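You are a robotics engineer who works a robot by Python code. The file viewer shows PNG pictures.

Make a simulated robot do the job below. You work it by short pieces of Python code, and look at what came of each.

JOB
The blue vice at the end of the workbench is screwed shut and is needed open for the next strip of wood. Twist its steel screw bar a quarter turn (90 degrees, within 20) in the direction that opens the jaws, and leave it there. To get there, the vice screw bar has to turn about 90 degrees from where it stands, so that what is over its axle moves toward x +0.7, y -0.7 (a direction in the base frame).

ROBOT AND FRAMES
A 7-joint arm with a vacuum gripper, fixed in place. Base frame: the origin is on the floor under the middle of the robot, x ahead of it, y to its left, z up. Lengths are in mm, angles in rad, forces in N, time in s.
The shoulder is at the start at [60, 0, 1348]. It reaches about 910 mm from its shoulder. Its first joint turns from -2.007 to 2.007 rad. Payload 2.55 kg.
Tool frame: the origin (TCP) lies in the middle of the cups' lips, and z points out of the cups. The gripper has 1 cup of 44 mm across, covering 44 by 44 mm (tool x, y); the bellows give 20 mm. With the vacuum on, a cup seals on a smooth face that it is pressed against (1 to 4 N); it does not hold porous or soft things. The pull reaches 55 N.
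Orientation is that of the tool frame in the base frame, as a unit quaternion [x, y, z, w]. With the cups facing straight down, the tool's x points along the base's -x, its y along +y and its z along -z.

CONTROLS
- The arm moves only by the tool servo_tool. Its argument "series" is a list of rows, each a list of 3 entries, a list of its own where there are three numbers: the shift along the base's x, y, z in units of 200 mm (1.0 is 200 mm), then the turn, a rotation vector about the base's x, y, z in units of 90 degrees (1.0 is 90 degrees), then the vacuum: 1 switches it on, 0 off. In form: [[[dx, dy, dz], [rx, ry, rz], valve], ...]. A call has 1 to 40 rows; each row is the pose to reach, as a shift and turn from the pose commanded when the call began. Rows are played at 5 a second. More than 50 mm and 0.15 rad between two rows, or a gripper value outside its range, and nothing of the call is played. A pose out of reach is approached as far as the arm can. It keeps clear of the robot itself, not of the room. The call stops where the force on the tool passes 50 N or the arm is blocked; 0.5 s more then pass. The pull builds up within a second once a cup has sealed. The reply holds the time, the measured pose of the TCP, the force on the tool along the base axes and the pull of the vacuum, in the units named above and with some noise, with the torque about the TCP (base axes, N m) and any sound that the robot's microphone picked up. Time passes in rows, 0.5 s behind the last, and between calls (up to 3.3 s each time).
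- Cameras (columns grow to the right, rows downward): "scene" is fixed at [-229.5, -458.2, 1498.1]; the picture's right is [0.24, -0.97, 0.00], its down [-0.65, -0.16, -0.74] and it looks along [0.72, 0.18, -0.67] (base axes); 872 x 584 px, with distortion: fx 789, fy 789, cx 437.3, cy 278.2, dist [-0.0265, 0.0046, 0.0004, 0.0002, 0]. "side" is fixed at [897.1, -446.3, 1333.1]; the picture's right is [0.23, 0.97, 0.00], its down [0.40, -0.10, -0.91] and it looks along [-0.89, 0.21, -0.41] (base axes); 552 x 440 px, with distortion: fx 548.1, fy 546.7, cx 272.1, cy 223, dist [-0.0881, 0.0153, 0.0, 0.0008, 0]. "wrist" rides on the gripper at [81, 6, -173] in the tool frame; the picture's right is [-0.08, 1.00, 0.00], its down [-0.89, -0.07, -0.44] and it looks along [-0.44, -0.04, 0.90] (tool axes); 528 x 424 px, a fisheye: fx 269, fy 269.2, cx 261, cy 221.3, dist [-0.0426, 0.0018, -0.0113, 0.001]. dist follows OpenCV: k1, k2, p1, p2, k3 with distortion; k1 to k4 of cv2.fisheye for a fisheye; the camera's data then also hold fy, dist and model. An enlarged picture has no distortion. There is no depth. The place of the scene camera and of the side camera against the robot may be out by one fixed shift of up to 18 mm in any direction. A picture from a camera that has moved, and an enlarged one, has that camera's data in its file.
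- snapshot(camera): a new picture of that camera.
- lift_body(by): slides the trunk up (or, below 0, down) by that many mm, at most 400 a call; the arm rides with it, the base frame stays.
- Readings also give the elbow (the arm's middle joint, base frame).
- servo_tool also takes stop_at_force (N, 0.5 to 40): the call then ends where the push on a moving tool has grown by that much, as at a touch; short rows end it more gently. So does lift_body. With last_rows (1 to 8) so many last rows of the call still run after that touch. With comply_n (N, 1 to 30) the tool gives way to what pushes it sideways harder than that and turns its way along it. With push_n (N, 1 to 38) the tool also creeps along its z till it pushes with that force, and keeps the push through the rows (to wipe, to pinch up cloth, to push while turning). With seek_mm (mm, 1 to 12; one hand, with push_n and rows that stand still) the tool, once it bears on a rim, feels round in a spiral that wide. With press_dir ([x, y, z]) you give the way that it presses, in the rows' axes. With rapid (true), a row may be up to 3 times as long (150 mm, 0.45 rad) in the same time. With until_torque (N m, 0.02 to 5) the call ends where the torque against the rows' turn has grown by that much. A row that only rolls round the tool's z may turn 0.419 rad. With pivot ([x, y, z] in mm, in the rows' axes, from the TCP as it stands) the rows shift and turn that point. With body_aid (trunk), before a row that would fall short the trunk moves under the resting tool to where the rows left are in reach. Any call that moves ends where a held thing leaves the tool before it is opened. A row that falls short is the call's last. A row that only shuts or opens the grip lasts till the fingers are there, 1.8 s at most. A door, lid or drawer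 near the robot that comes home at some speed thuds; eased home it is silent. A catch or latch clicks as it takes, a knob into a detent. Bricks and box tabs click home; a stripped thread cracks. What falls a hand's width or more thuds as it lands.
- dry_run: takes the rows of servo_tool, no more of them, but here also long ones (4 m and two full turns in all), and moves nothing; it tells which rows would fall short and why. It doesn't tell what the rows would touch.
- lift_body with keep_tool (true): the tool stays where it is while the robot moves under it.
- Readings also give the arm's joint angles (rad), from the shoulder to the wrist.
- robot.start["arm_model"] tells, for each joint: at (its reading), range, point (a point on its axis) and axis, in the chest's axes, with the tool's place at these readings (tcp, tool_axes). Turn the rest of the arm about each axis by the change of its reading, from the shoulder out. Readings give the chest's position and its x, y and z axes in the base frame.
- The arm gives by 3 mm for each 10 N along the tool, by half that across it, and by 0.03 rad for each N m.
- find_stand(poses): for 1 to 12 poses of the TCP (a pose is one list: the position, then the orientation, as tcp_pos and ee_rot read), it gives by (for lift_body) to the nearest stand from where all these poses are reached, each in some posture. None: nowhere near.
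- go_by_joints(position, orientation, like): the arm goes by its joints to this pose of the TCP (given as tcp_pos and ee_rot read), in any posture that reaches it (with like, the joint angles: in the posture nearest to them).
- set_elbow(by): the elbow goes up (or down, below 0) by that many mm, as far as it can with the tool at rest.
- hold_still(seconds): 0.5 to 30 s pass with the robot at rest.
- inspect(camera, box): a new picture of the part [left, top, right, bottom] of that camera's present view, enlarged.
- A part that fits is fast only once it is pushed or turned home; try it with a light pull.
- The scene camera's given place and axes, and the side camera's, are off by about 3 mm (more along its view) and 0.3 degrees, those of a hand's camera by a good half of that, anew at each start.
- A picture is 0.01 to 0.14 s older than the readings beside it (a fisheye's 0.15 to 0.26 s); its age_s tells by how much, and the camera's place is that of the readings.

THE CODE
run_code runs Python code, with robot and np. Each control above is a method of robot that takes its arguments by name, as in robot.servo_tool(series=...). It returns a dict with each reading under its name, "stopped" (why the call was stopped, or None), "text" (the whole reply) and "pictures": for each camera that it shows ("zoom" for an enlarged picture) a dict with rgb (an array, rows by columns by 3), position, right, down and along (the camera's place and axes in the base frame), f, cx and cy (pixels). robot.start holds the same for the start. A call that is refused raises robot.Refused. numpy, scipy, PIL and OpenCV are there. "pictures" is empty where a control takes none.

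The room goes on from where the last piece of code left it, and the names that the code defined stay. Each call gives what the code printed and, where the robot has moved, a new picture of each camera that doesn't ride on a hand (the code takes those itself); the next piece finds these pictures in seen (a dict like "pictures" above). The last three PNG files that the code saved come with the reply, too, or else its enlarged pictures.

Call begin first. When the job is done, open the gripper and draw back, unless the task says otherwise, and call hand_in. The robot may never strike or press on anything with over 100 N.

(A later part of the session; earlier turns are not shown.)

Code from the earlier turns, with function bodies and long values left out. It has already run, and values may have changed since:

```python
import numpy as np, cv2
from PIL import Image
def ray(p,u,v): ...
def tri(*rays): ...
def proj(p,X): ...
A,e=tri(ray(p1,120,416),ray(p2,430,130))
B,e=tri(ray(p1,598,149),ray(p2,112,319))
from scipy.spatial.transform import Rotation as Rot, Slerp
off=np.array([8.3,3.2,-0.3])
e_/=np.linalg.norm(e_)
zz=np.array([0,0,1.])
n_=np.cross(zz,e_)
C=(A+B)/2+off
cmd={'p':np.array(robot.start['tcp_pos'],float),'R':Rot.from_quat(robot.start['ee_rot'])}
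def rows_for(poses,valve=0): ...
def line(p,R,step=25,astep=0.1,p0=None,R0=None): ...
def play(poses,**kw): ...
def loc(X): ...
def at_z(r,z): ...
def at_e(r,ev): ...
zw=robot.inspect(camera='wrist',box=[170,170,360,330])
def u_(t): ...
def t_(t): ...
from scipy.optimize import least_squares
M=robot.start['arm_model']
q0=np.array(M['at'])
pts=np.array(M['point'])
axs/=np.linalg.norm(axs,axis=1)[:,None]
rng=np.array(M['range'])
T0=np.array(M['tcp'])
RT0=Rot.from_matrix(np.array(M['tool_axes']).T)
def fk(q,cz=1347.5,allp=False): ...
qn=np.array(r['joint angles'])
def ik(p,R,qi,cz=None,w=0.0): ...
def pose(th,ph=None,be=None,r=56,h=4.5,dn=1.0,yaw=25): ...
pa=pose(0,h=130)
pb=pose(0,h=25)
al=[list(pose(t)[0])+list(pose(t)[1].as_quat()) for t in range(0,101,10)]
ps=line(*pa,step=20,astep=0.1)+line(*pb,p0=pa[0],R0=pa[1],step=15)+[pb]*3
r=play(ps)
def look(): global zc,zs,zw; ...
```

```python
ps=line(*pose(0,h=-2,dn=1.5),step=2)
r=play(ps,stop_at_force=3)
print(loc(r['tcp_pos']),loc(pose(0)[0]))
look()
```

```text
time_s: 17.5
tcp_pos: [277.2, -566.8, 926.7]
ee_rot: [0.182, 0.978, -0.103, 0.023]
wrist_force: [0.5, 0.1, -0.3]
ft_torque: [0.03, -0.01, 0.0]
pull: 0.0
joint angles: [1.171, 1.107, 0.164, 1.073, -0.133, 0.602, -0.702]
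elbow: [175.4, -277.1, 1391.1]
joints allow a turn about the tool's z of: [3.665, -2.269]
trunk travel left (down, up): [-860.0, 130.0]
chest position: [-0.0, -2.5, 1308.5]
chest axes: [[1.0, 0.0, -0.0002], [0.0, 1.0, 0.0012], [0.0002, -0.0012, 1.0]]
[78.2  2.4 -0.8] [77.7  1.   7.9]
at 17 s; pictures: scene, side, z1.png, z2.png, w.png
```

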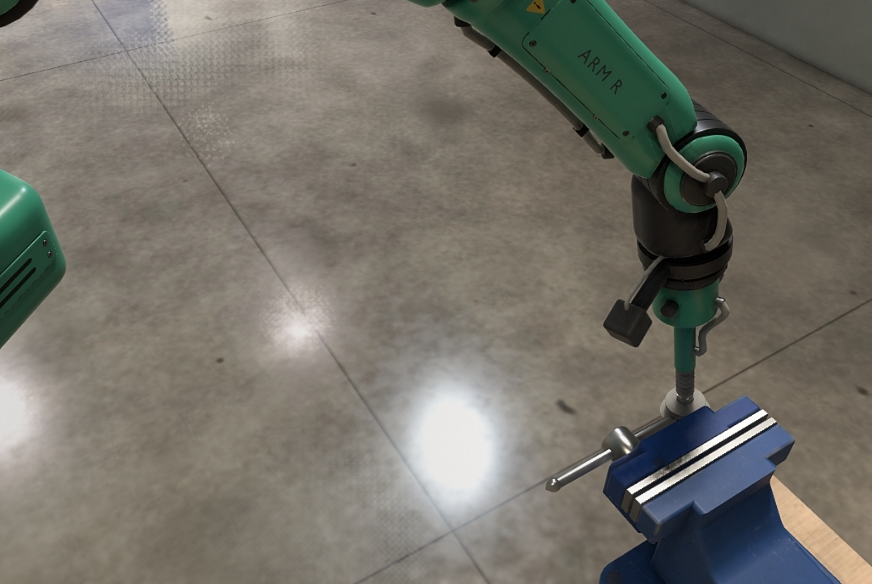

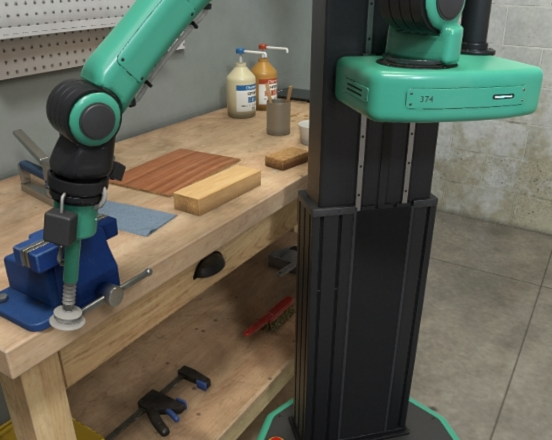

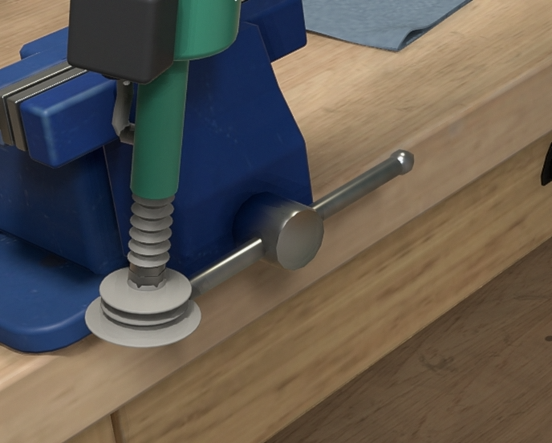

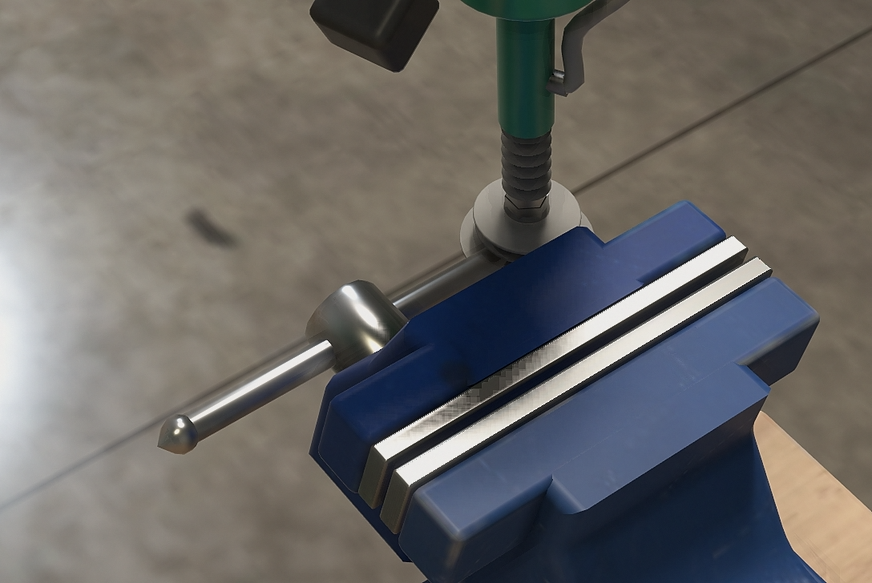

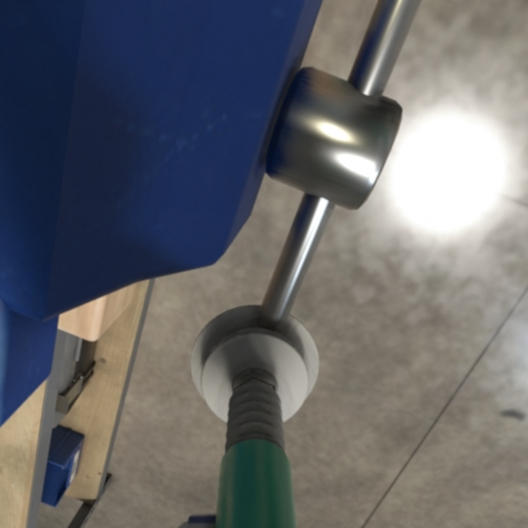

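```python
for i in range(5):
    p=cmd['p']+cmd['R'].apply([0,0,4.0])
    r=play(line(p,cmd['R'],step=1.5)+[(p,cmd['R'])]*3,stop_at_force=4)
    print('LOC',loc(r['tcp_pos']))
    if r['stopped'] or np.linalg.norm(r['wrist_force'])>3: break
look()
```

```text
time_s: 18.9
tcp_pos: [276.9, -565.6, 924.0]
ee_rot: [0.182, 0.978, -0.103, 0.023]
wrist_force: [0.3, 0.9, -0.2]
mean force: [-0.19, -0.37, 0.21]
ft_torque: [0.04, 0.0, 0.02]
pull: 0.0
joint angles: [1.171, 1.117, 0.164, 1.066, -0.133, 0.6, -0.7]
elbow: [178.0, -281.8, 1384.3]
joints allow a turn about the tool's z of: [3.665, -2.269]
trunk travel left (down, up): [-860.0, 130.0]
chest position: [-0.0, -2.4, 1308.5]
chest axes: [[1.0, 0.0, -0.0002], [0.0, 1.0, 0.0012], [0.0002, -0.0012, 1.0]]
LOC [77.1  3.  -3.5]
time_s: 20.3
tcp_pos: [277.4, -567.9, 918.9]
ee_rot: [0.182, 0.978, -0.103, 0.023]
wrist_force: [-0.3, 0.2, 0.9]
mean force: [0.21, 0.22, 0.99]
ft_torque: [-0.02, 0.04, -0.03]
pull: 0.2
joint angles: [1.171, 1.131, 0.162, 1.054, -0.134, 0.6, -0.7]
elbow: [177.2, -278.5, 1385.8]
joints allow a turn about the tool's z of: [3.665, -2.269]
trunk travel left (down, up): [-860.0, 130.0]
chest position: [-0.0, -2.3, 1308.5]
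chest axes: [[1.0, 0.0, -0.0002], [0.0, 1.0, 0.0011], [0.0002, -0.0011, 1.0]]
LOC [79.1  1.7 -8.6]
time_s: 21.7
tcp_pos: [277.6, -568.7, 915.3]
ee_rot: [0.182, 0.978, -0.104, 0.023]
wrist_force: [-0.1, 0.0, 1.6]
mean force: [0.47, -0.44, 1.57]
ft_torque: [-0.01, 0.02, 0.04]
pull: 0.1
joint angles: [1.171, 1.145, 0.161, 1.042, -0.134, 0.599, -0.7]
elbow: [176.4, -279.6, 1380.0]
joints allow a turn about the tool's z of: [3.665, -2.269]
trunk travel left (down, up): [-860.0, 130.0]
chest position: [-0.0, -2.3, 1308.5]
chest axes: [[1.0, 0.0, -0.0002], [0.0, 1.0, 0.0011], [0.0002, -0.0011, 1.0]]
LOC [ 79.8   1.3 -12.2]
time_s: 23.1
tcp_pos: [277.8, -568.7, 911.2]
ee_rot: [0.183, 0.977, -0.103, 0.023]
wrist_force: [0.2, 0.4, 2.1]
mean force: [-0.08, 0.6, 1.54]
ft_torque: [0.0, 0.01, 0.0]
pull: 0.0
joint angles: [1.171, 1.159, 0.159, 1.031, -0.134, 0.599, -0.7]
elbow: [176.4, -280.4, 1375.4]
joints allow a turn about the tool's z of: [3.665, -2.269]
trunk travel left (down, up): [-860.0, 130.0]
chest position: [-0.1, -2.1, 1308.5]
chest axes: [[1.0, 0.0, -0.0002], [0.0, 1.0, 0.0009], [0.0002, -0.0009, 1.0]]
LOC [ 79.9   1.4 -16.3]
time_s: 24.5
tcp_pos: [276.4, -569.9, 907.3]
ee_rot: [0.183, 0.978, -0.103, 0.022]
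wrist_force: [1.2, -0.8, 2.6]
mean force: [1.37, 0.54, 1.3]
ft_torque: [0.01, 0.04, -0.02]
pull: 0.0
joint angles: [1.173, 1.168, 0.161, 1.025, -0.134, 0.597, -0.7]
elbow: [181.1, -283.5, 1371.9]
joints allow a turn about the tool's z of: [3.665, -2.269]
trunk travel left (down, up): [-860.0, 130.0]
chest position: [0.2, -2.2, 1308.5]
chest axes: [[1.0, 0.0, -0.0004], [0.0, 1.0, 0.001], [0.0004, -0.001, 1.0]]
LOC [ 79.8  -0.4 -20.2]
at 24 s; pictures: scene, side, z1.png, z2.png, w.png
```

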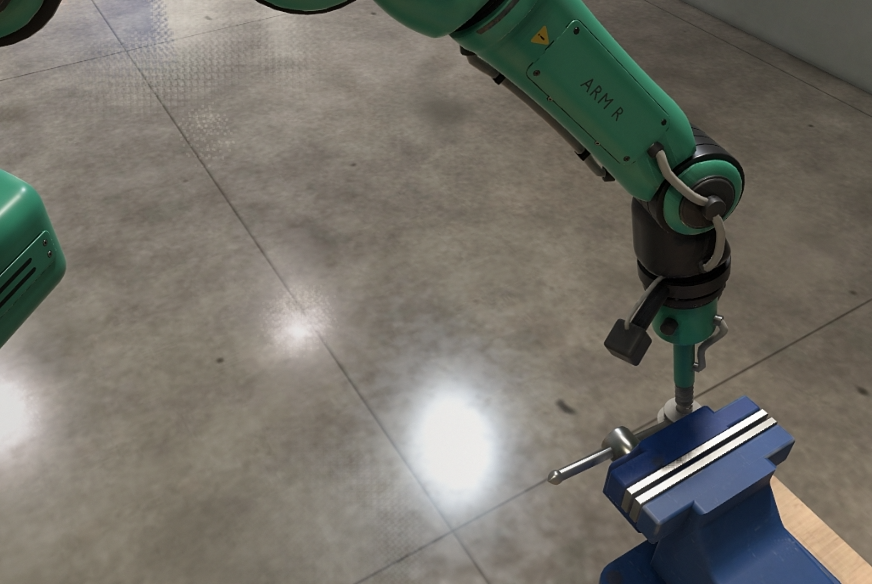

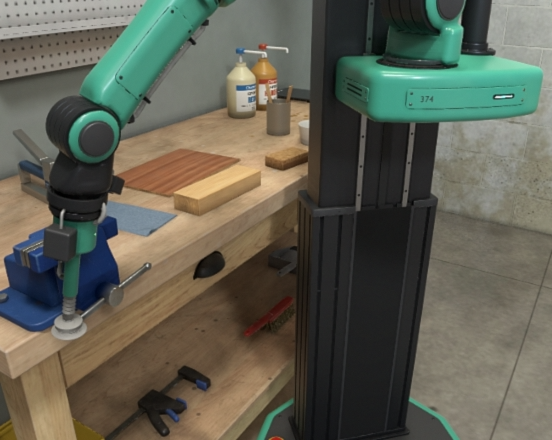

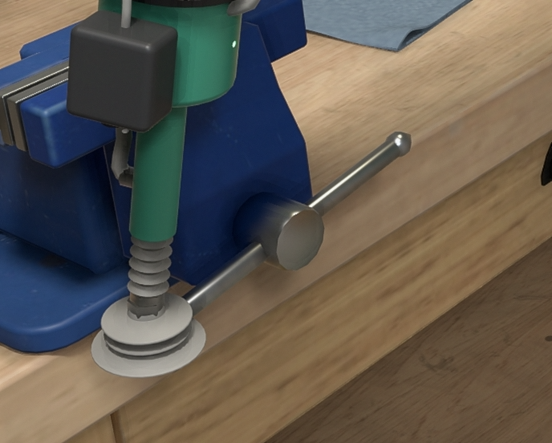

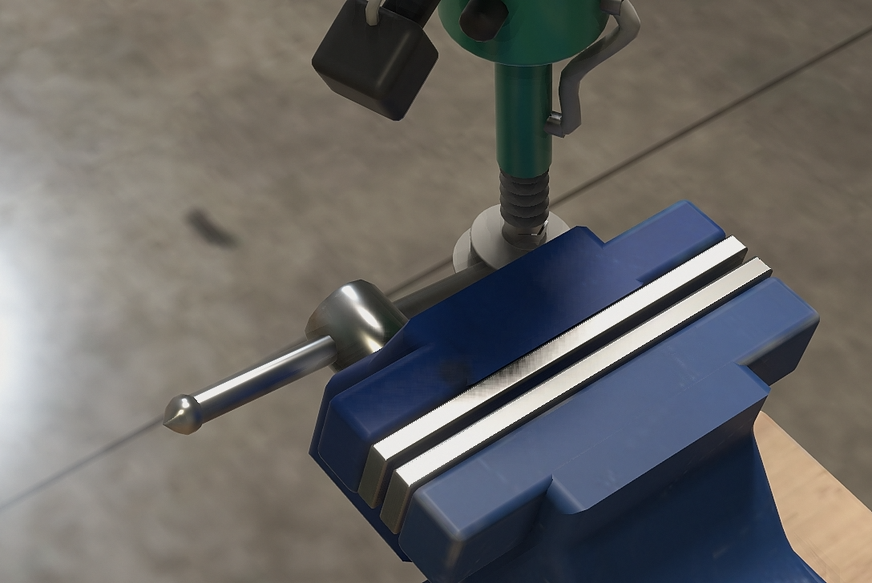

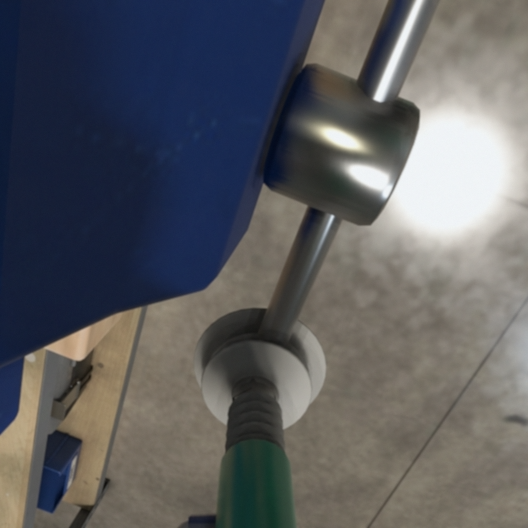

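```python
def ang(p,u,v,end='A'):
    o,d=ray(p,u,v);X=o+d*((C-o)@n_)/(d@n_);l=X-C
    s=-1 if end=='A' else 1
    return np.degrees(np.arctan2(-s*l[2],s*l@e_)),np.linalg.norm(l)
print('angle',ang(zs,400,143),ang(zc,183,413))
def pose(th,ph=None,be=None,r=54,h=4.5,dn=1.0,yaw=25,rho=15,back=11):
    if ph is None: ph=np.interp(th,[0,45,90],[-9,-3,3])
    if be is None: be=np.interp(th,[0,25,50,90],[8,8,16,29])
    P=C+r*u_(th)-h*t_(th)+dn*n_
    b=np.radians(be);z=t_(ph)*np.cos(b)-n_*np.sin(b)
    x=-u_(ph);y=np.cross(z,x);a=np.radians(yaw)
    x=x*np.cos(a)-y*np.sin(a)
    return P+rho*u_(ph)+back*z,Rot.from_matrix(np.stack([x,np.cross(z,x),z],1))
up=(cmd['p']+zz*22,cmd['R'])
p1_=pose(7,h=20);p2_=pose(7)
ps=line(*up,step=6)+line(*p1_,p0=up[0],R0=up[1],step=5)+line(*p2_,p0=p1_[0],R0=p1_[1],step=4)
r=play(ps,stop_at_force=10)
ps=[pose(t) for t in np.arange(8.5,28,1.5)];ps+=[ps[-1]]*4
r=play(ps,stop_at_force=10);print(loc(r['tcp_pos']),loc(ps[-1][0]))
def look():
    global zs,zc,zw
    zs=robot.inspect(camera='side',box=[20,215,210,367])['pictures']['zoom']
    zc=robot.inspect(camera='scene',box=[500,320,790,514])['pictures']['zoom']
    zw=robot.inspect(camera='wrist',box=[150,70,380,300])['pictures']['zoom']
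    for z,nm in ((zs,'z1'),(zc,'z2'),(zw,'w')): Image.fromarray(z['rgb']).save(nm+'.png')
    for z in (zs,zc): z['position']=z['position']+off
look()
```

```text
angle (np.float64(7.567983126045762), np.float64(77.07718826499358)) (np.float64(8.41113576378585), np.float64(75.52620077037639))
time_s: 26.9
tcp_pos: [269.8, -563.5, 915.3]
ee_rot: [0.181, 0.978, -0.099, 0.021]
wrist_force: [0.7, 1.5, -0.5]
ft_torque: [-0.01, -0.03, -0.03]
pull: 0.2
joint angles: [1.18, 1.119, 0.178, 1.072, -0.129, 0.586, -0.71]
elbow: [174.6, -281.4, 1383.6]
joints allow a turn about the tool's z of: [3.665, -2.269]
trunk travel left (down, up): [-860.0, 130.0]
chest position: [-0.0, -2.5, 1308.5]
chest axes: [[1.0, 0.0, -0.0002], [0.0, 1.0, 0.0012], [0.0002, -0.0012, 1.0]]
time_s: 30.5
tcp_pos: [268.2, -559.9, 896.6]
ee_rot: [0.181, 0.98, -0.088, -0.004]
wrist_force: [0.6, 0.4, 2.0]
mean force: [0.22, -0.12, 1.99]
ft_torque: [0.03, 0.03, 0.0]
pull: 0.0
joint angles: [1.168, 1.199, 0.157, 0.998, -0.175, 0.649, -0.67]
elbow: [182.2, -283.7, 1366.2]
joints allow a turn about the tool's z of: [3.665, -2.269]
trunk travel left (down, up): [-860.0, 130.0]
chest position: [-0.0, -2.3, 1308.5]
chest axes: [[1.0, 0.0, -0.0002], [0.0, 1.0, 0.001], [0.0002, -0.001, 1.0]]
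[ 66.9   0.8 -30.9] [ 66.3  -0.6 -29.5]
at 31 s; pictures: scene, side, z1.png, z2.png, w.png
```

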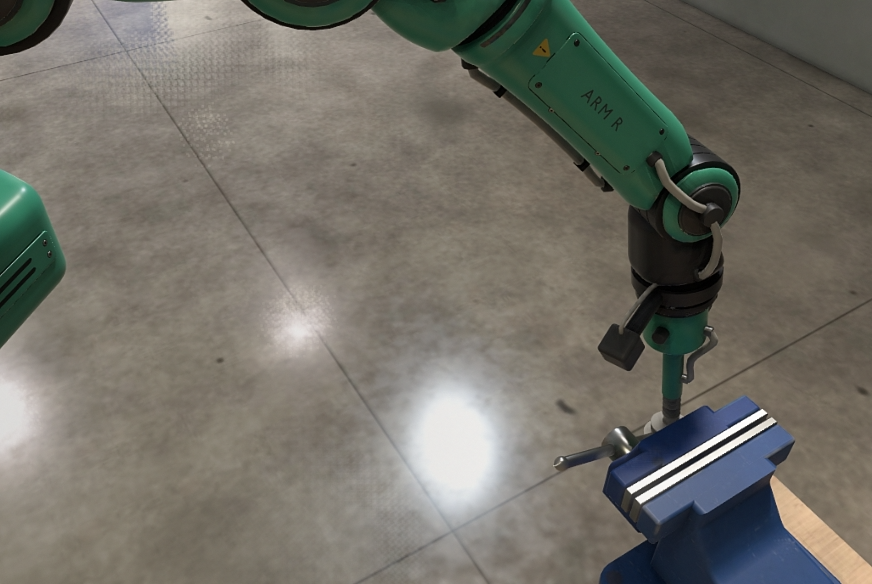

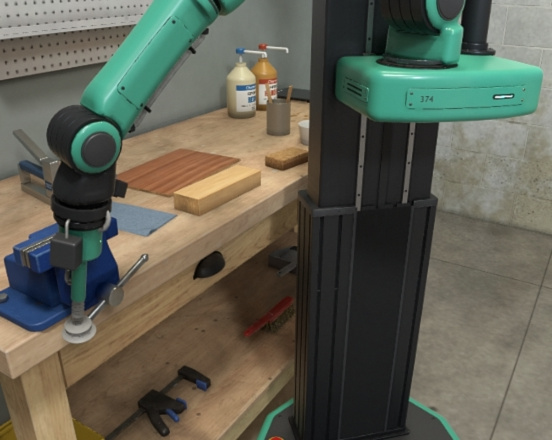

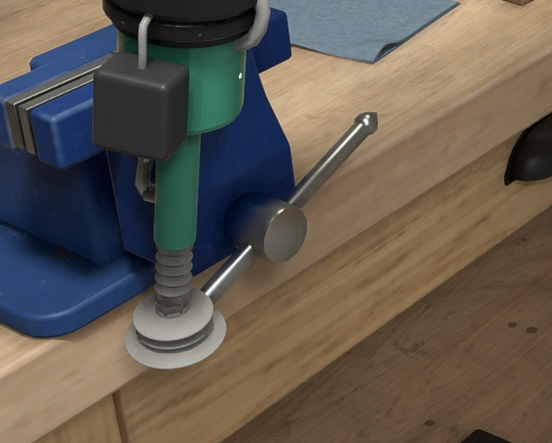

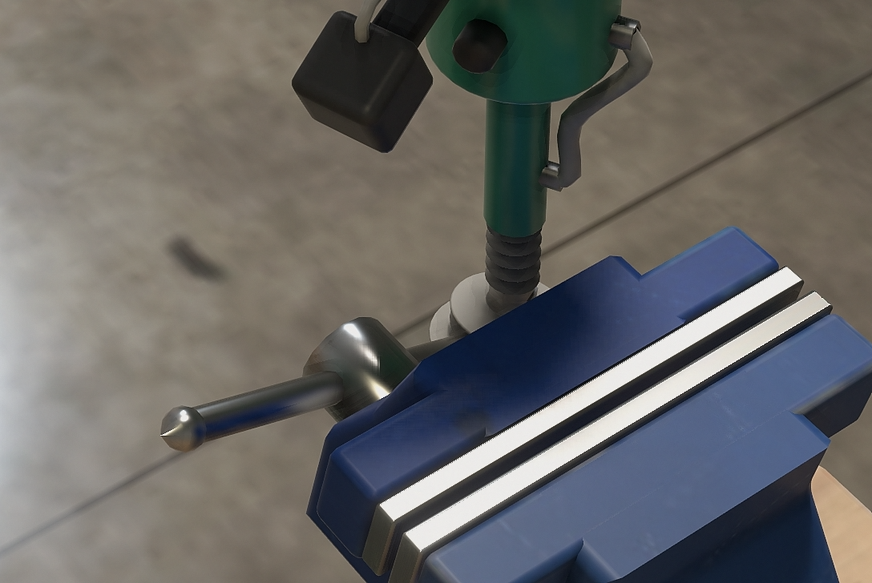

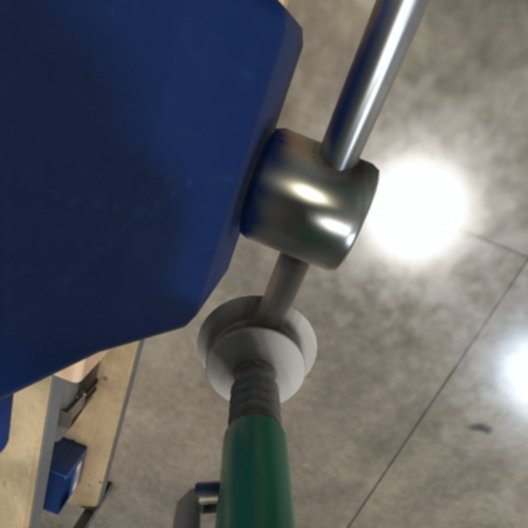

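```python
print('angle',ang(zs,367,123),ang(zc,185,428))
ps=[pose(t) for t in np.arange(28,55.1,1.5)];ps+=[ps[-1]]*4
r=play(ps,stop_at_force=10);print(loc(r['tcp_pos']),loc(ps[-1][0]))
look()
```

```text
angle (np.float64(20.05041077269758), np.float64(76.6218326011214)) (np.float64(20.733591900107303), np.float64(74.3763680644526))
time_s: 35.3
tcp_pos: [255.1, -548.3, 873.9]
ee_rot: [0.175, 0.972, -0.137, -0.076]
wrist_force: [1.1, -0.1, 1.1]
mean force: [1.16, -0.52, 1.03]
ft_torque: [0.02, 0.04, -0.04]
pull: 0.0
joint angles: [1.096, 1.215, 0.211, 1.0, -0.49, 0.644, -0.354]
elbow: [199.6, -272.6, 1351.1]
joints allow a turn about the tool's z of: [3.316, -2.618]
trunk travel left (down, up): [-860.0, 130.0]
chest position: [0.4, -2.3, 1308.5]
chest axes: [[1.0, 0.0, -0.0005], [0.0, 1.0, 0.001], [0.0005, -0.001, 1.0]]
[ 49.5  -0.3 -53.6] [ 50.   -2.3 -51.7]
at 35 s; pictures: scene, side, z1.png, z2.png, w.png
```

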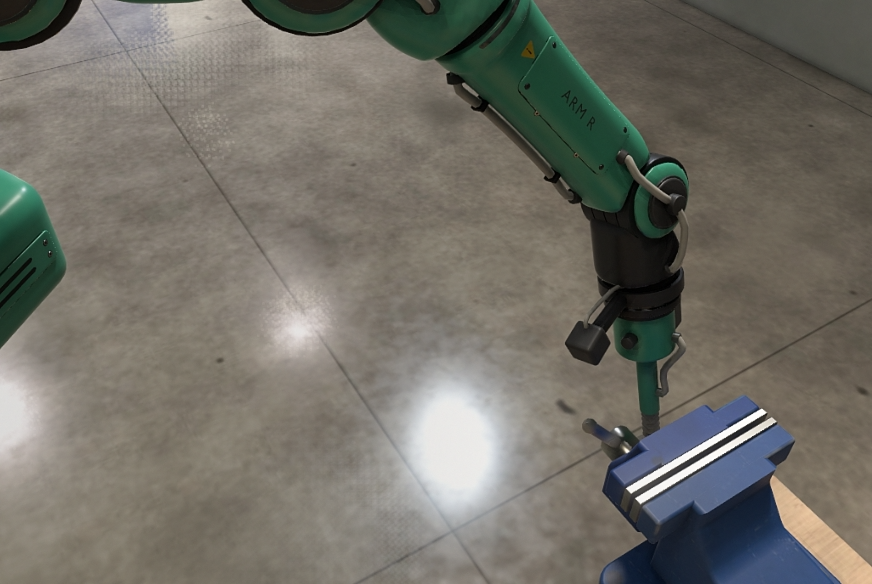

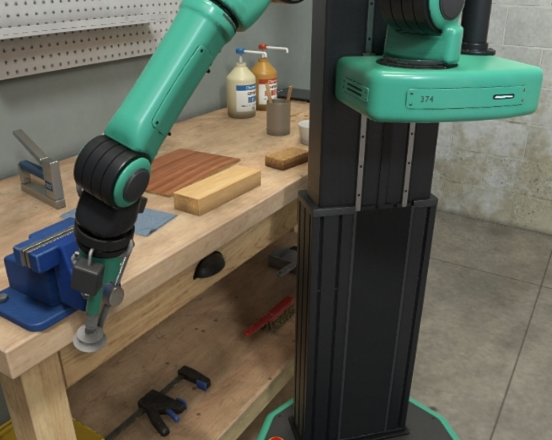

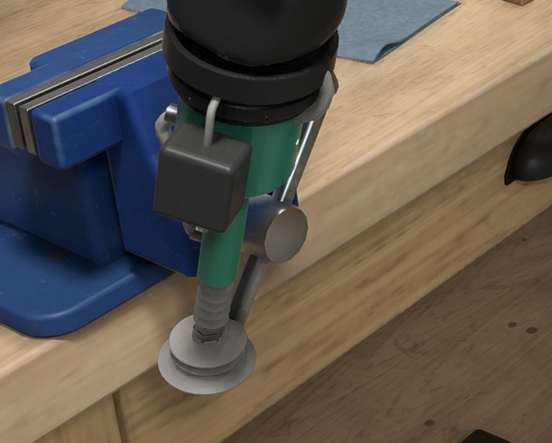

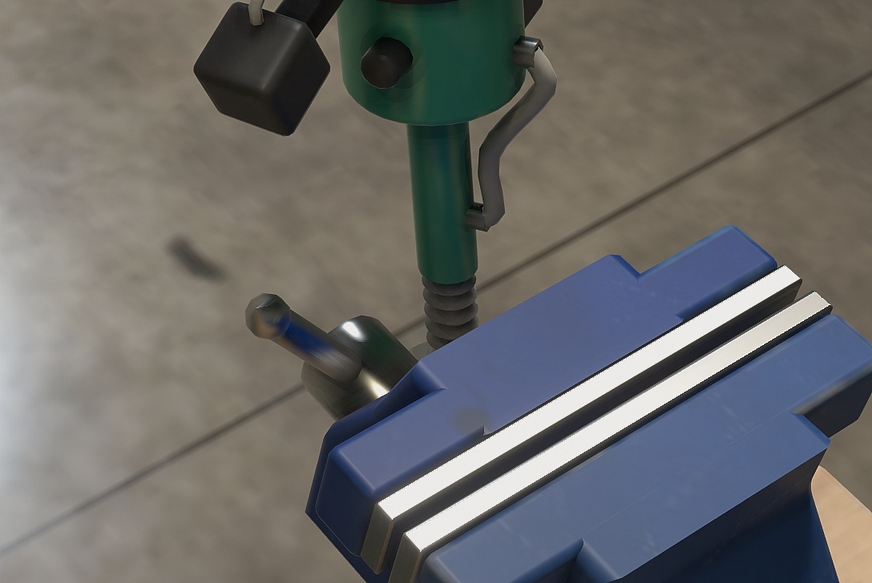

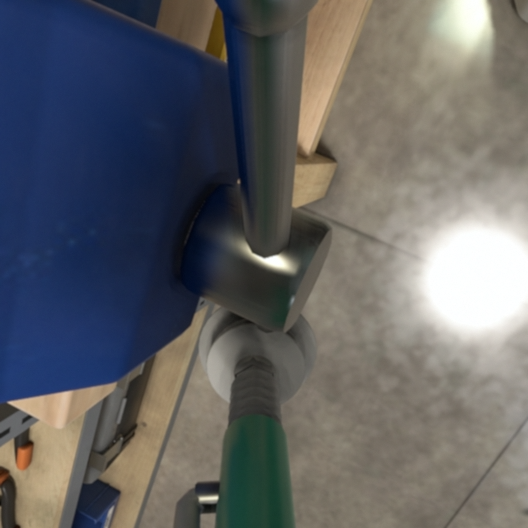

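```python
print('angle',ang(zc,267,315),ang(zs,328,85))
for t in (55,65,75,85,95,100):
    p,R=pose(t);cam=p+R.apply([81,6,-173]);Ak=C-76*u_(t-4)
    k=R.inv().apply(Ak-p);hb=R.inv().apply(C+11*n_-p)
    print(t,loc(cam),round(np.linalg.norm(cam-Ak)),'knob in tool',k,'hub in tool',hb)
ps=[pose(t) for t in np.arange(56.5,76.1,1.5)];ps+=[ps[-1]]*4
r=play(ps,stop_at_force=8);print(loc(r['tcp_pos']),loc(ps[-1][0]))
look()
```

```text
angle (np.float64(52.63167723498224), np.float64(76.65691379920261)) (np.float64(50.18465158331283), np.float64(76.03848146819973))
55 [-31.   22.6 119.6] 67 knob in tool [  99.26   10.8  -108.93] hub in tool [ 45.32  17.4  -54.67]
65 [-35.   31.8 114.2] 57 knob in tool [  88.31   -4.62 -117.05] hub in tool [ 40.88  10.82 -58.66]
75 [-39.8  40.9 109.7] 58 knob in tool [  76.04  -20.61 -122.01] hub in tool [ 35.9    3.96 -61.33]
85 [-45.3  49.9 106. ] 68 knob in tool [  62.57  -36.49 -123.76] hub in tool [ 30.43  -2.89 -62.65]
95 [-52.9  54.4 104.4] 82 knob in tool [  45.39  -49.38 -124.28] hub in tool [ 23.36  -8.41 -63.19]
100 [-57.7  54.4 104.7] 90 knob in tool [  35.09  -54.17 -124.25] hub in tool [ 19.08 -10.42 -63.21]
time_s: 39.1
tcp_pos: [242.0, -536.8, 864.3]
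ee_rot: [0.171, 0.962, -0.168, -0.129]
wrist_force: [2.2, -1.3, 0.8]
mean force: [1.62, -0.68, 1.0]
ft_torque: [0.03, 0.07, -0.04]
pull: 0.0
joint angles: [1.049, 1.223, 0.255, 0.997, -0.688, 0.689, -0.154]
elbow: [212.2, -268.6, 1340.8]
joints allow a turn about the tool's z of: [3.316, -2.793]
trunk travel left (down, up): [-860.0, 130.0]
chest position: [0.5, -2.3, 1308.5]
chest axes: [[1.0, 0.0, -0.0006], [0.0, 1.0, 0.0011], [0.0006, -0.0011, 1.0]]
[ 32.1  -1.5 -63.2] [ 32.2  -3.6 -61.6]
at 39 s; pictures: scene, side, z1.png, z2.png, w.png
```

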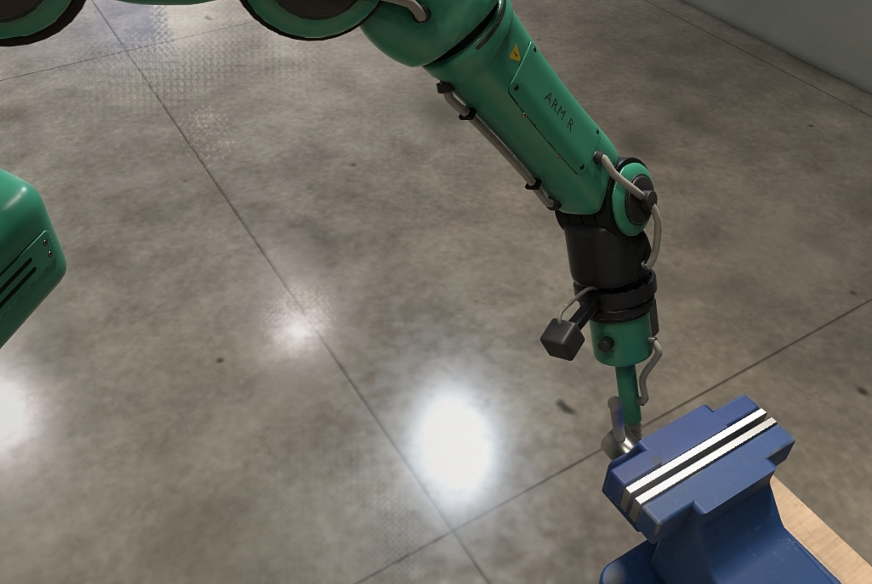

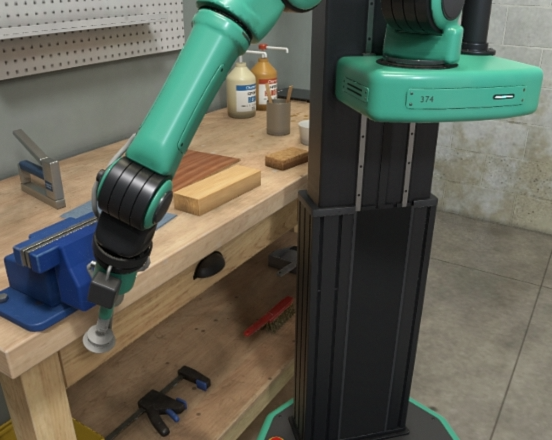

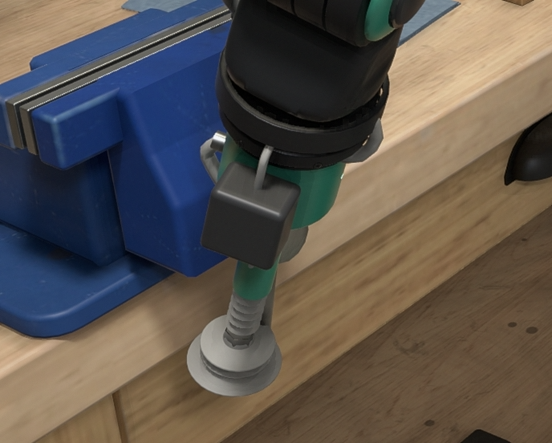

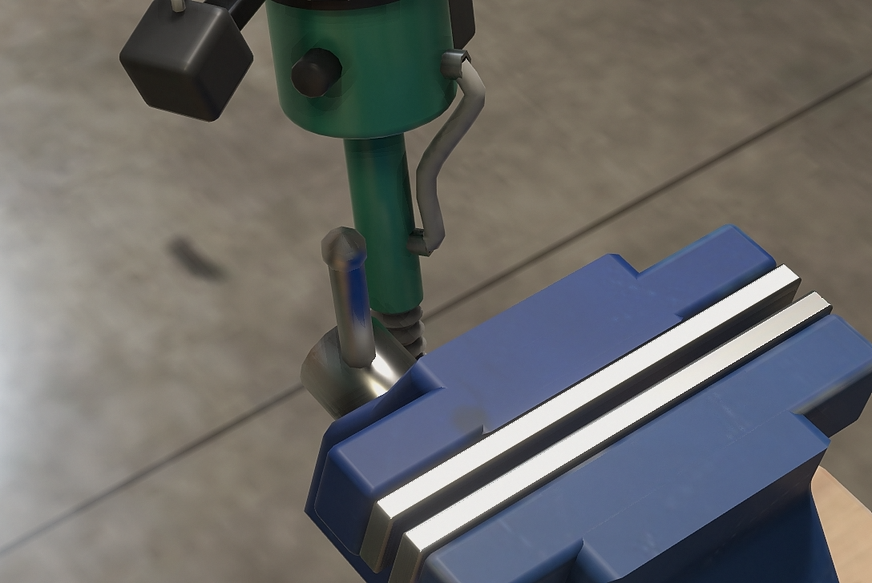

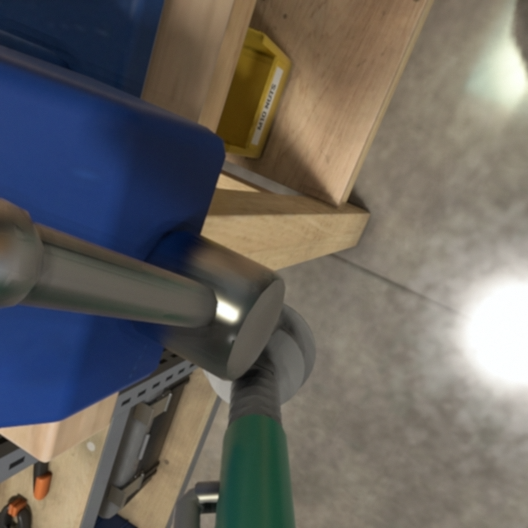

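```python
a,_=ang(zc,343,247);print('angle',a,_)
goal=76+(90-a)
print(goal)
def pose2(t): return pose(t,be=np.interp(t,[76,90],[24.45,33]),ph=np.interp(t,[76,90],[1.13,5]))
ps=[pose2(t) for t in np.linspace(77,goal,14)];ps+=[ps[-1]]*4
print(robot.dry_run(series=rows_for(ps))['text'])
r=play(ps,stop_at_force=6);print(loc(r['tcp_pos']),loc(ps[-1][0]))
look()
print([ (t,proj(zc,C-76*u_(t))[0]) for t in (80,85,90,95)])
```

```text
angle 73.03116062578951 77.7802843638835
92.96883937421049
every row is in reach
time_s: 42.9
tcp_pos: [229.6, -527.3, 861.6]
ee_rot: [0.158, 0.944, -0.211, -0.197]
wrist_force: [2.2, -1.7, -0.1]
mean force: [1.89, -0.79, -0.07]
ft_torque: [0.04, 0.07, -0.01]
pull: 0.2
joint angles: [0.984, 1.257, 0.291, 0.967, -0.878, 0.799, 0.03]
elbow: [231.8, -257.5, 1322.3]
joints allow a turn about the tool's z of: [3.142, -2.967]
trunk travel left (down, up): [-860.0, 130.0]
chest position: [0.6, -1.6, 1307.0]
chest axes: [[1.0, 0.0, -0.0009], [0.0, 1.0, 0.0011], [0.0009, -0.0011, 1.0]]
[ 16.6  -3.6 -65.9] [ 15.8  -5.  -64.7]
[(80, array([370.34, 231.5 ])), (85, array([389.46, 219.67])), (90, array([408.25, 209.23])), (95, array([426.52, 200.24]))]
at 43 s; pictures: scene, side, z1.png, z2.png, w.png
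```

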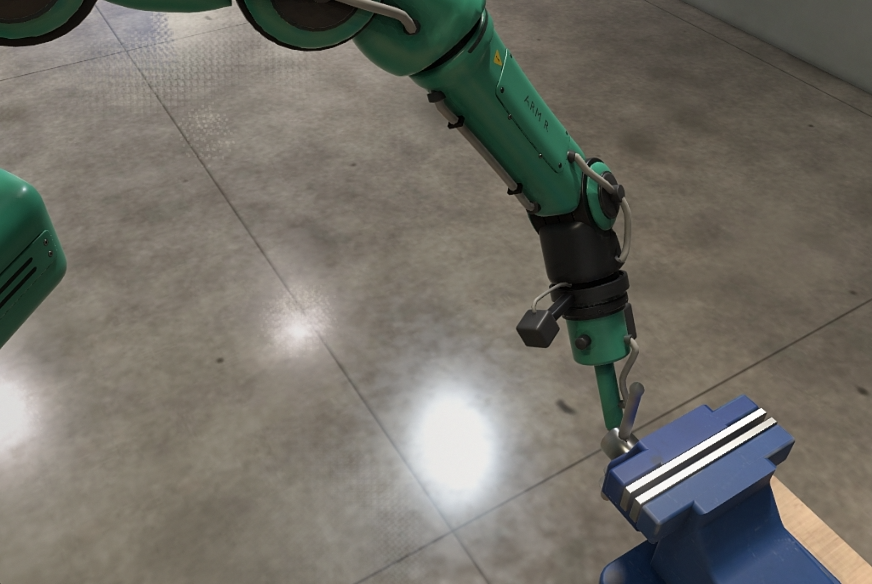

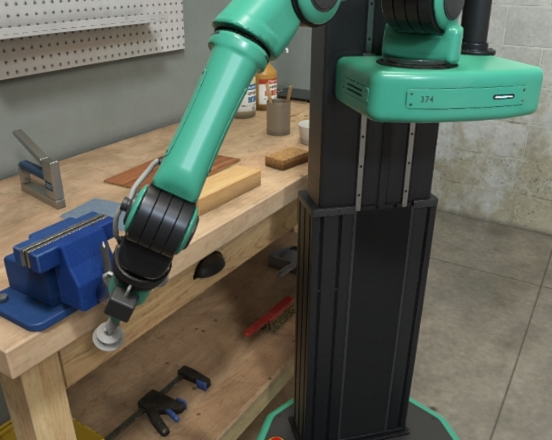

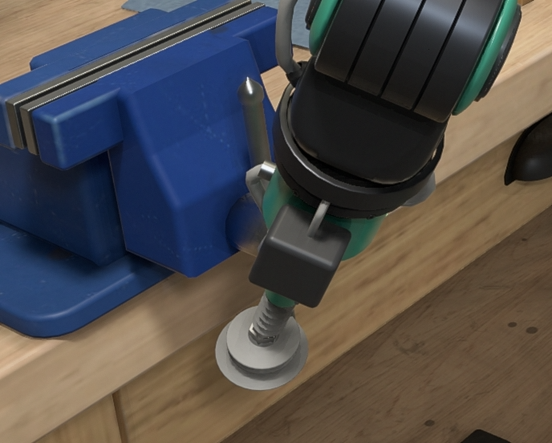

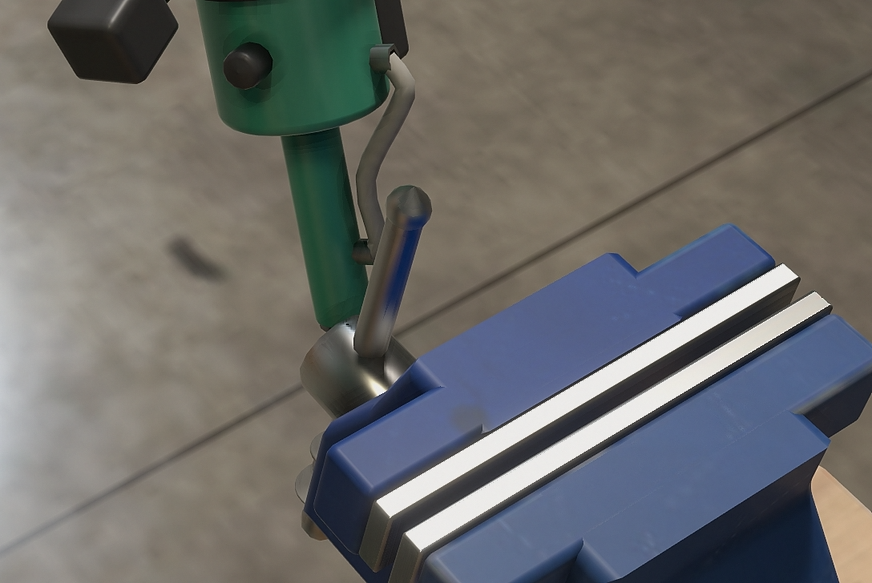

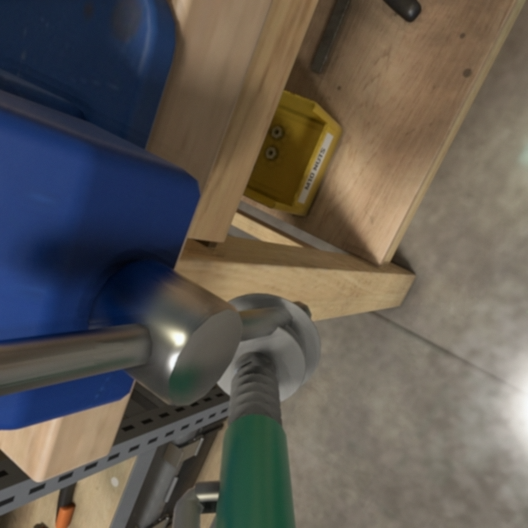

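```python
print('angle',ang(zc,409,206),ang(zs,251,92))
a1=(cmd['p']+e_*18+n_*3,cmd['R'])
a2=(a1[0]+n_*60+zz*30,cmd['R'])
a3=(C+n_*230+e_*(-40)+zz*130,pose(0)[1])
ps1=line(*a1,step=4)+line(*a2,p0=a1[0],R0=a1[1],step=10)
ps2=line(*a3,p0=a2[0],R0=a2[1],step=20)
d=robot.dry_run(series=rows_for(ps1+ps2));print(d['text'])
if 'every row' in d['text']:
    r=play(ps1,stop_at_force=6)
    if r['stopped'] is None:
        r=play(ps2)
        robot.hold_still(seconds=3)
look()
```

```text
angle (np.float64(89.94024880079253), np.float64(77.4726112714769)) (np.float64(89.25008109482233), np.float64(75.02423565730645))
every row is in reach
time_s: 47.2
tcp_pos: [284.5, -494.6, 889.8]
ee_rot: [0.156, 0.944, -0.212, -0.197]
wrist_force: [-0.6, -0.5, -1.3]
ft_torque: [-0.04, 0.0, -0.02]
pull: 0.0
joint angles: [0.864, 1.192, 0.284, 1.002, -0.801, 0.876, 0.061]
elbow: [259.4, -232.6, 1346.8]
joints allow a turn about the tool's z of: [2.967, -2.967]
trunk travel left (down, up): [-860.0, 130.0]
chest position: [0.5, -1.1, 1307.0]
chest axes: [[1.0, 0.0, -0.0008], [0.0, 1.0, 0.0008], [0.0008, -0.0008, 1.0]]
time_s: 51.0
tcp_pos: [355.7, -322.9, 1056.3]
ee_rot: [0.181, 0.978, -0.106, 0.023]
wrist_force: [-0.2, 0.0, -0.1]
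ft_torque: [0.0, -0.03, 0.01]
pull: 0.1
joint angles: [0.731, 0.302, 0.394, 1.798, -0.319, 0.517, -0.098]
elbow: [188.7, -114.5, 1558.0]
joints allow a turn about the tool's z of: [3.142, -2.793]
trunk travel left (down, up): [-860.0, 130.0]
chest position: [-0.5, -0.4, 1307.8]
chest axes: [[1.0, 0.0, -0.0004], [0.0, 1.0, 0.0], [0.0004, 0.0, 1.0]]
at 54 s; pictures: scene, side, z1.png, z2.png, w.png
```

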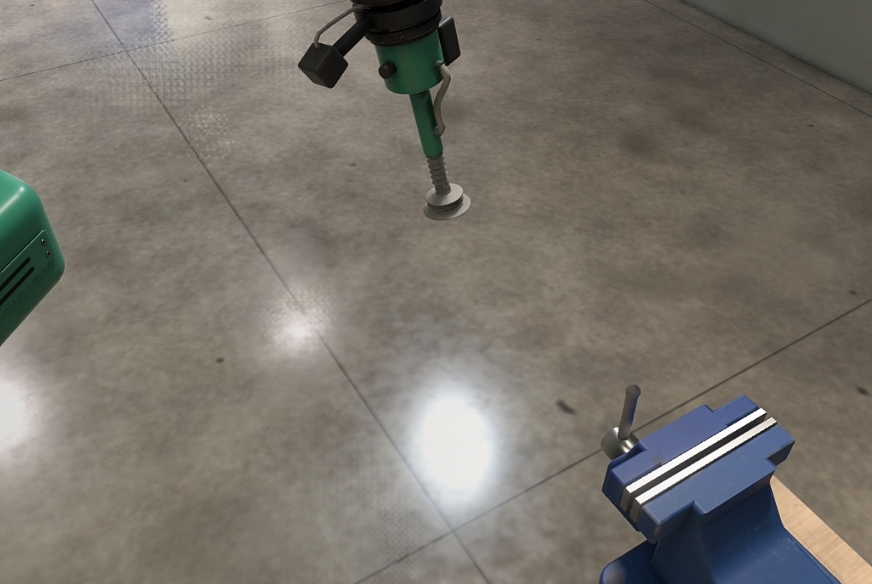

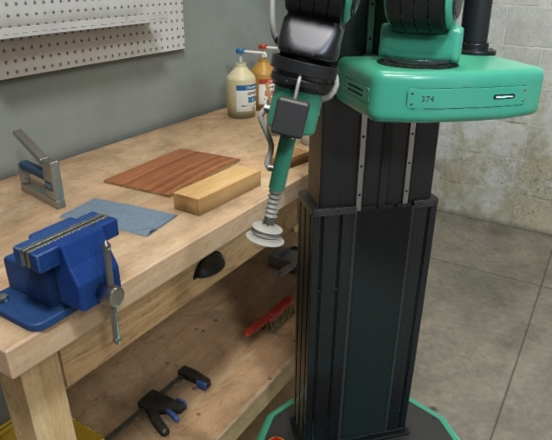

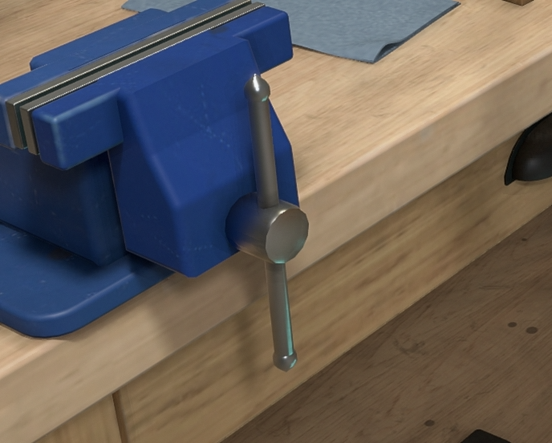

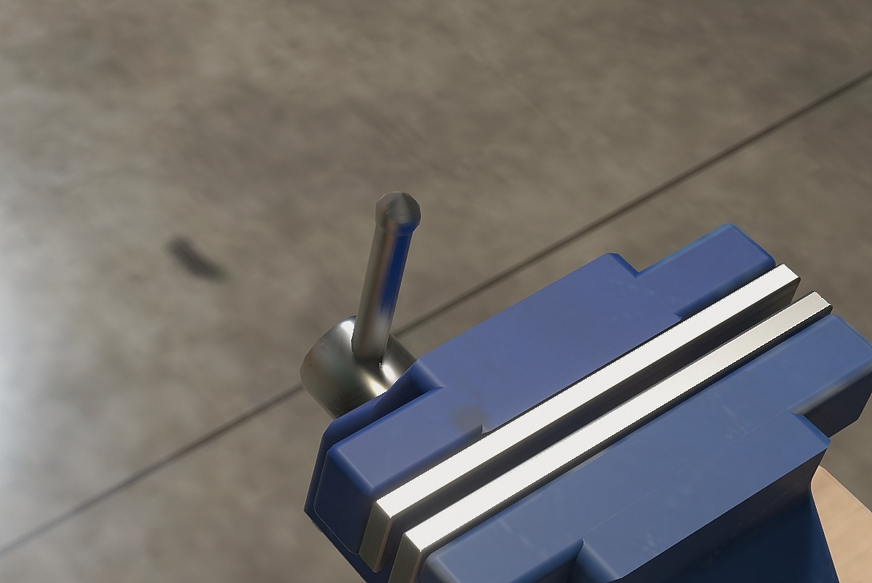

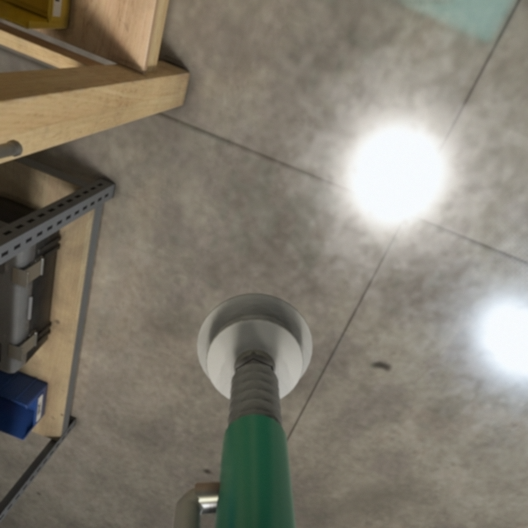

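```python
print('angle',ang(zc,398,212),ang(zs,258,90),ang(zs,285,359,'B'))
old=zc['rgb'].copy()
print(robot.hold_still(seconds=10)['text'])
look()
g=lambda x:cv2.cvtColor(x,cv2.COLOR_RGB2GRAY)
m=cv2.matchTemplate(g(zc['rgb']),g(old)[185:260,365:430],cv2.TM_CCOEFF_NORMED)
print(cv2.minMaxLoc(m)[1::2],'was at (365,185)')
```

```text
angle (np.float64(87.06127761372237), np.float64(77.45843906283547)) (np.float64(85.98964460925998), np.float64(74.44761259778971)) (np.float64(88.78799388427785), np.float64(77.55766047882561))
time_s: 64.0
tcp_pos: [355.7, -322.8, 1056.2]
ee_rot: [0.181, 0.977, -0.106, 0.023]
wrist_force: [0.7, 0.5, -0.1]
mean force: [0.02, -0.02, -0.14]
ft_torque: [-0.02, -0.04, -0.02]
pull: 0.0
joint angles: [0.731, 0.302, 0.394, 1.798, -0.319, 0.517, -0.098]
elbow: [188.7, -114.5, 1558.0]
trunk travel left (down, up): [-860.0, 130.0]
chest position: [-0.5, -0.4, 1307.8]
chest axes: [[1.0, 0.0, -0.0004], [0.0, 1.0, 0.0], [0.0004, 0.0, 1.0]]
(0.9992322325706482, (365, 185)) was at (365,185)
at 64 s; pictures: scene, side, z1.png, z2.png, w.png
```

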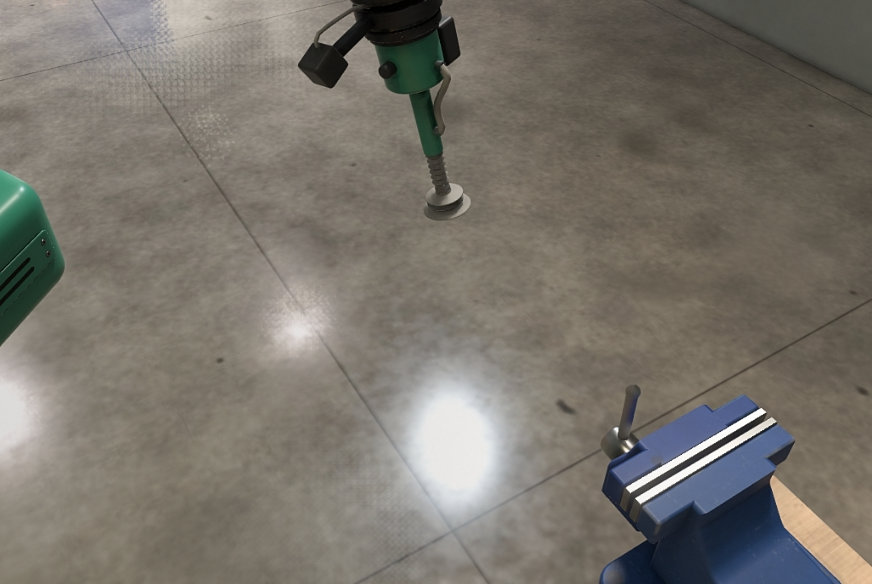

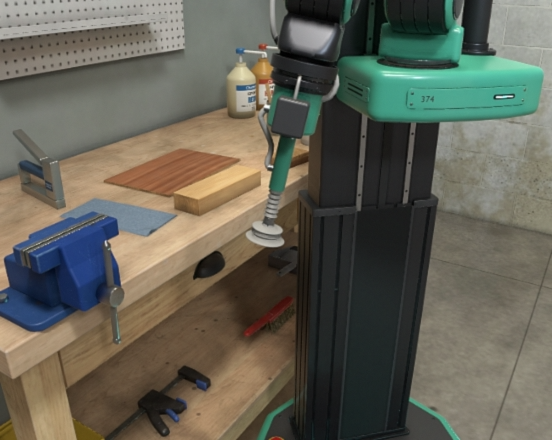

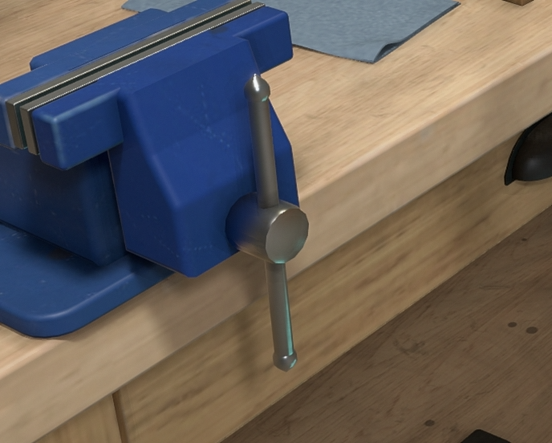

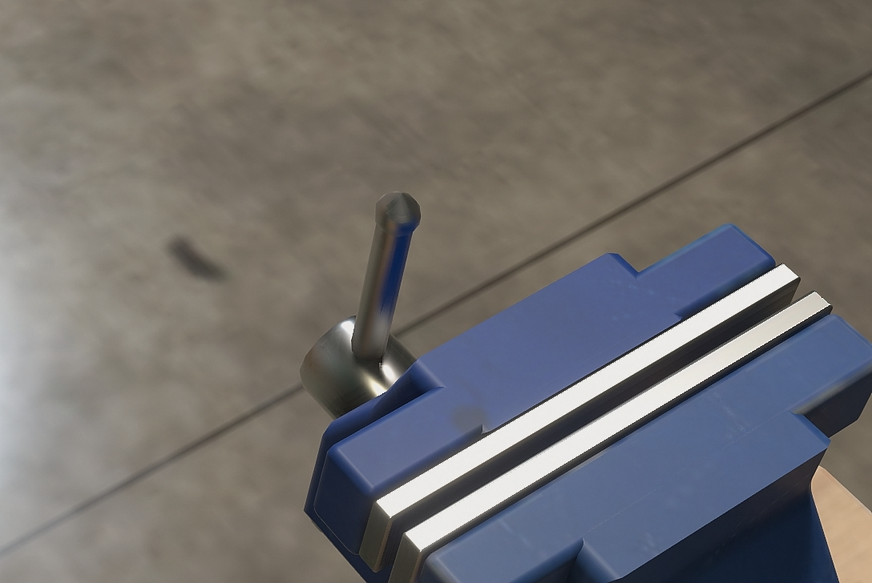

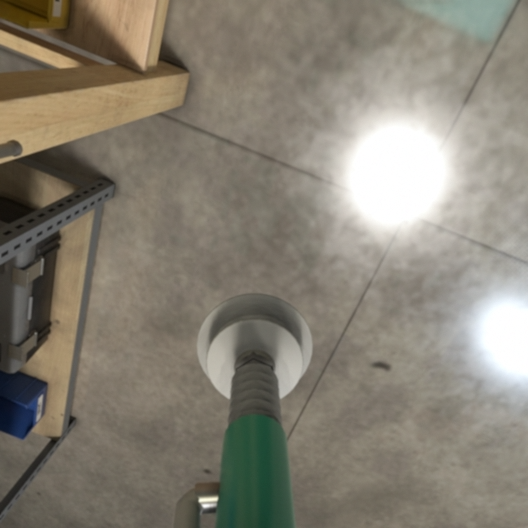

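Request:
hand_in()

```text
Handed in.
```

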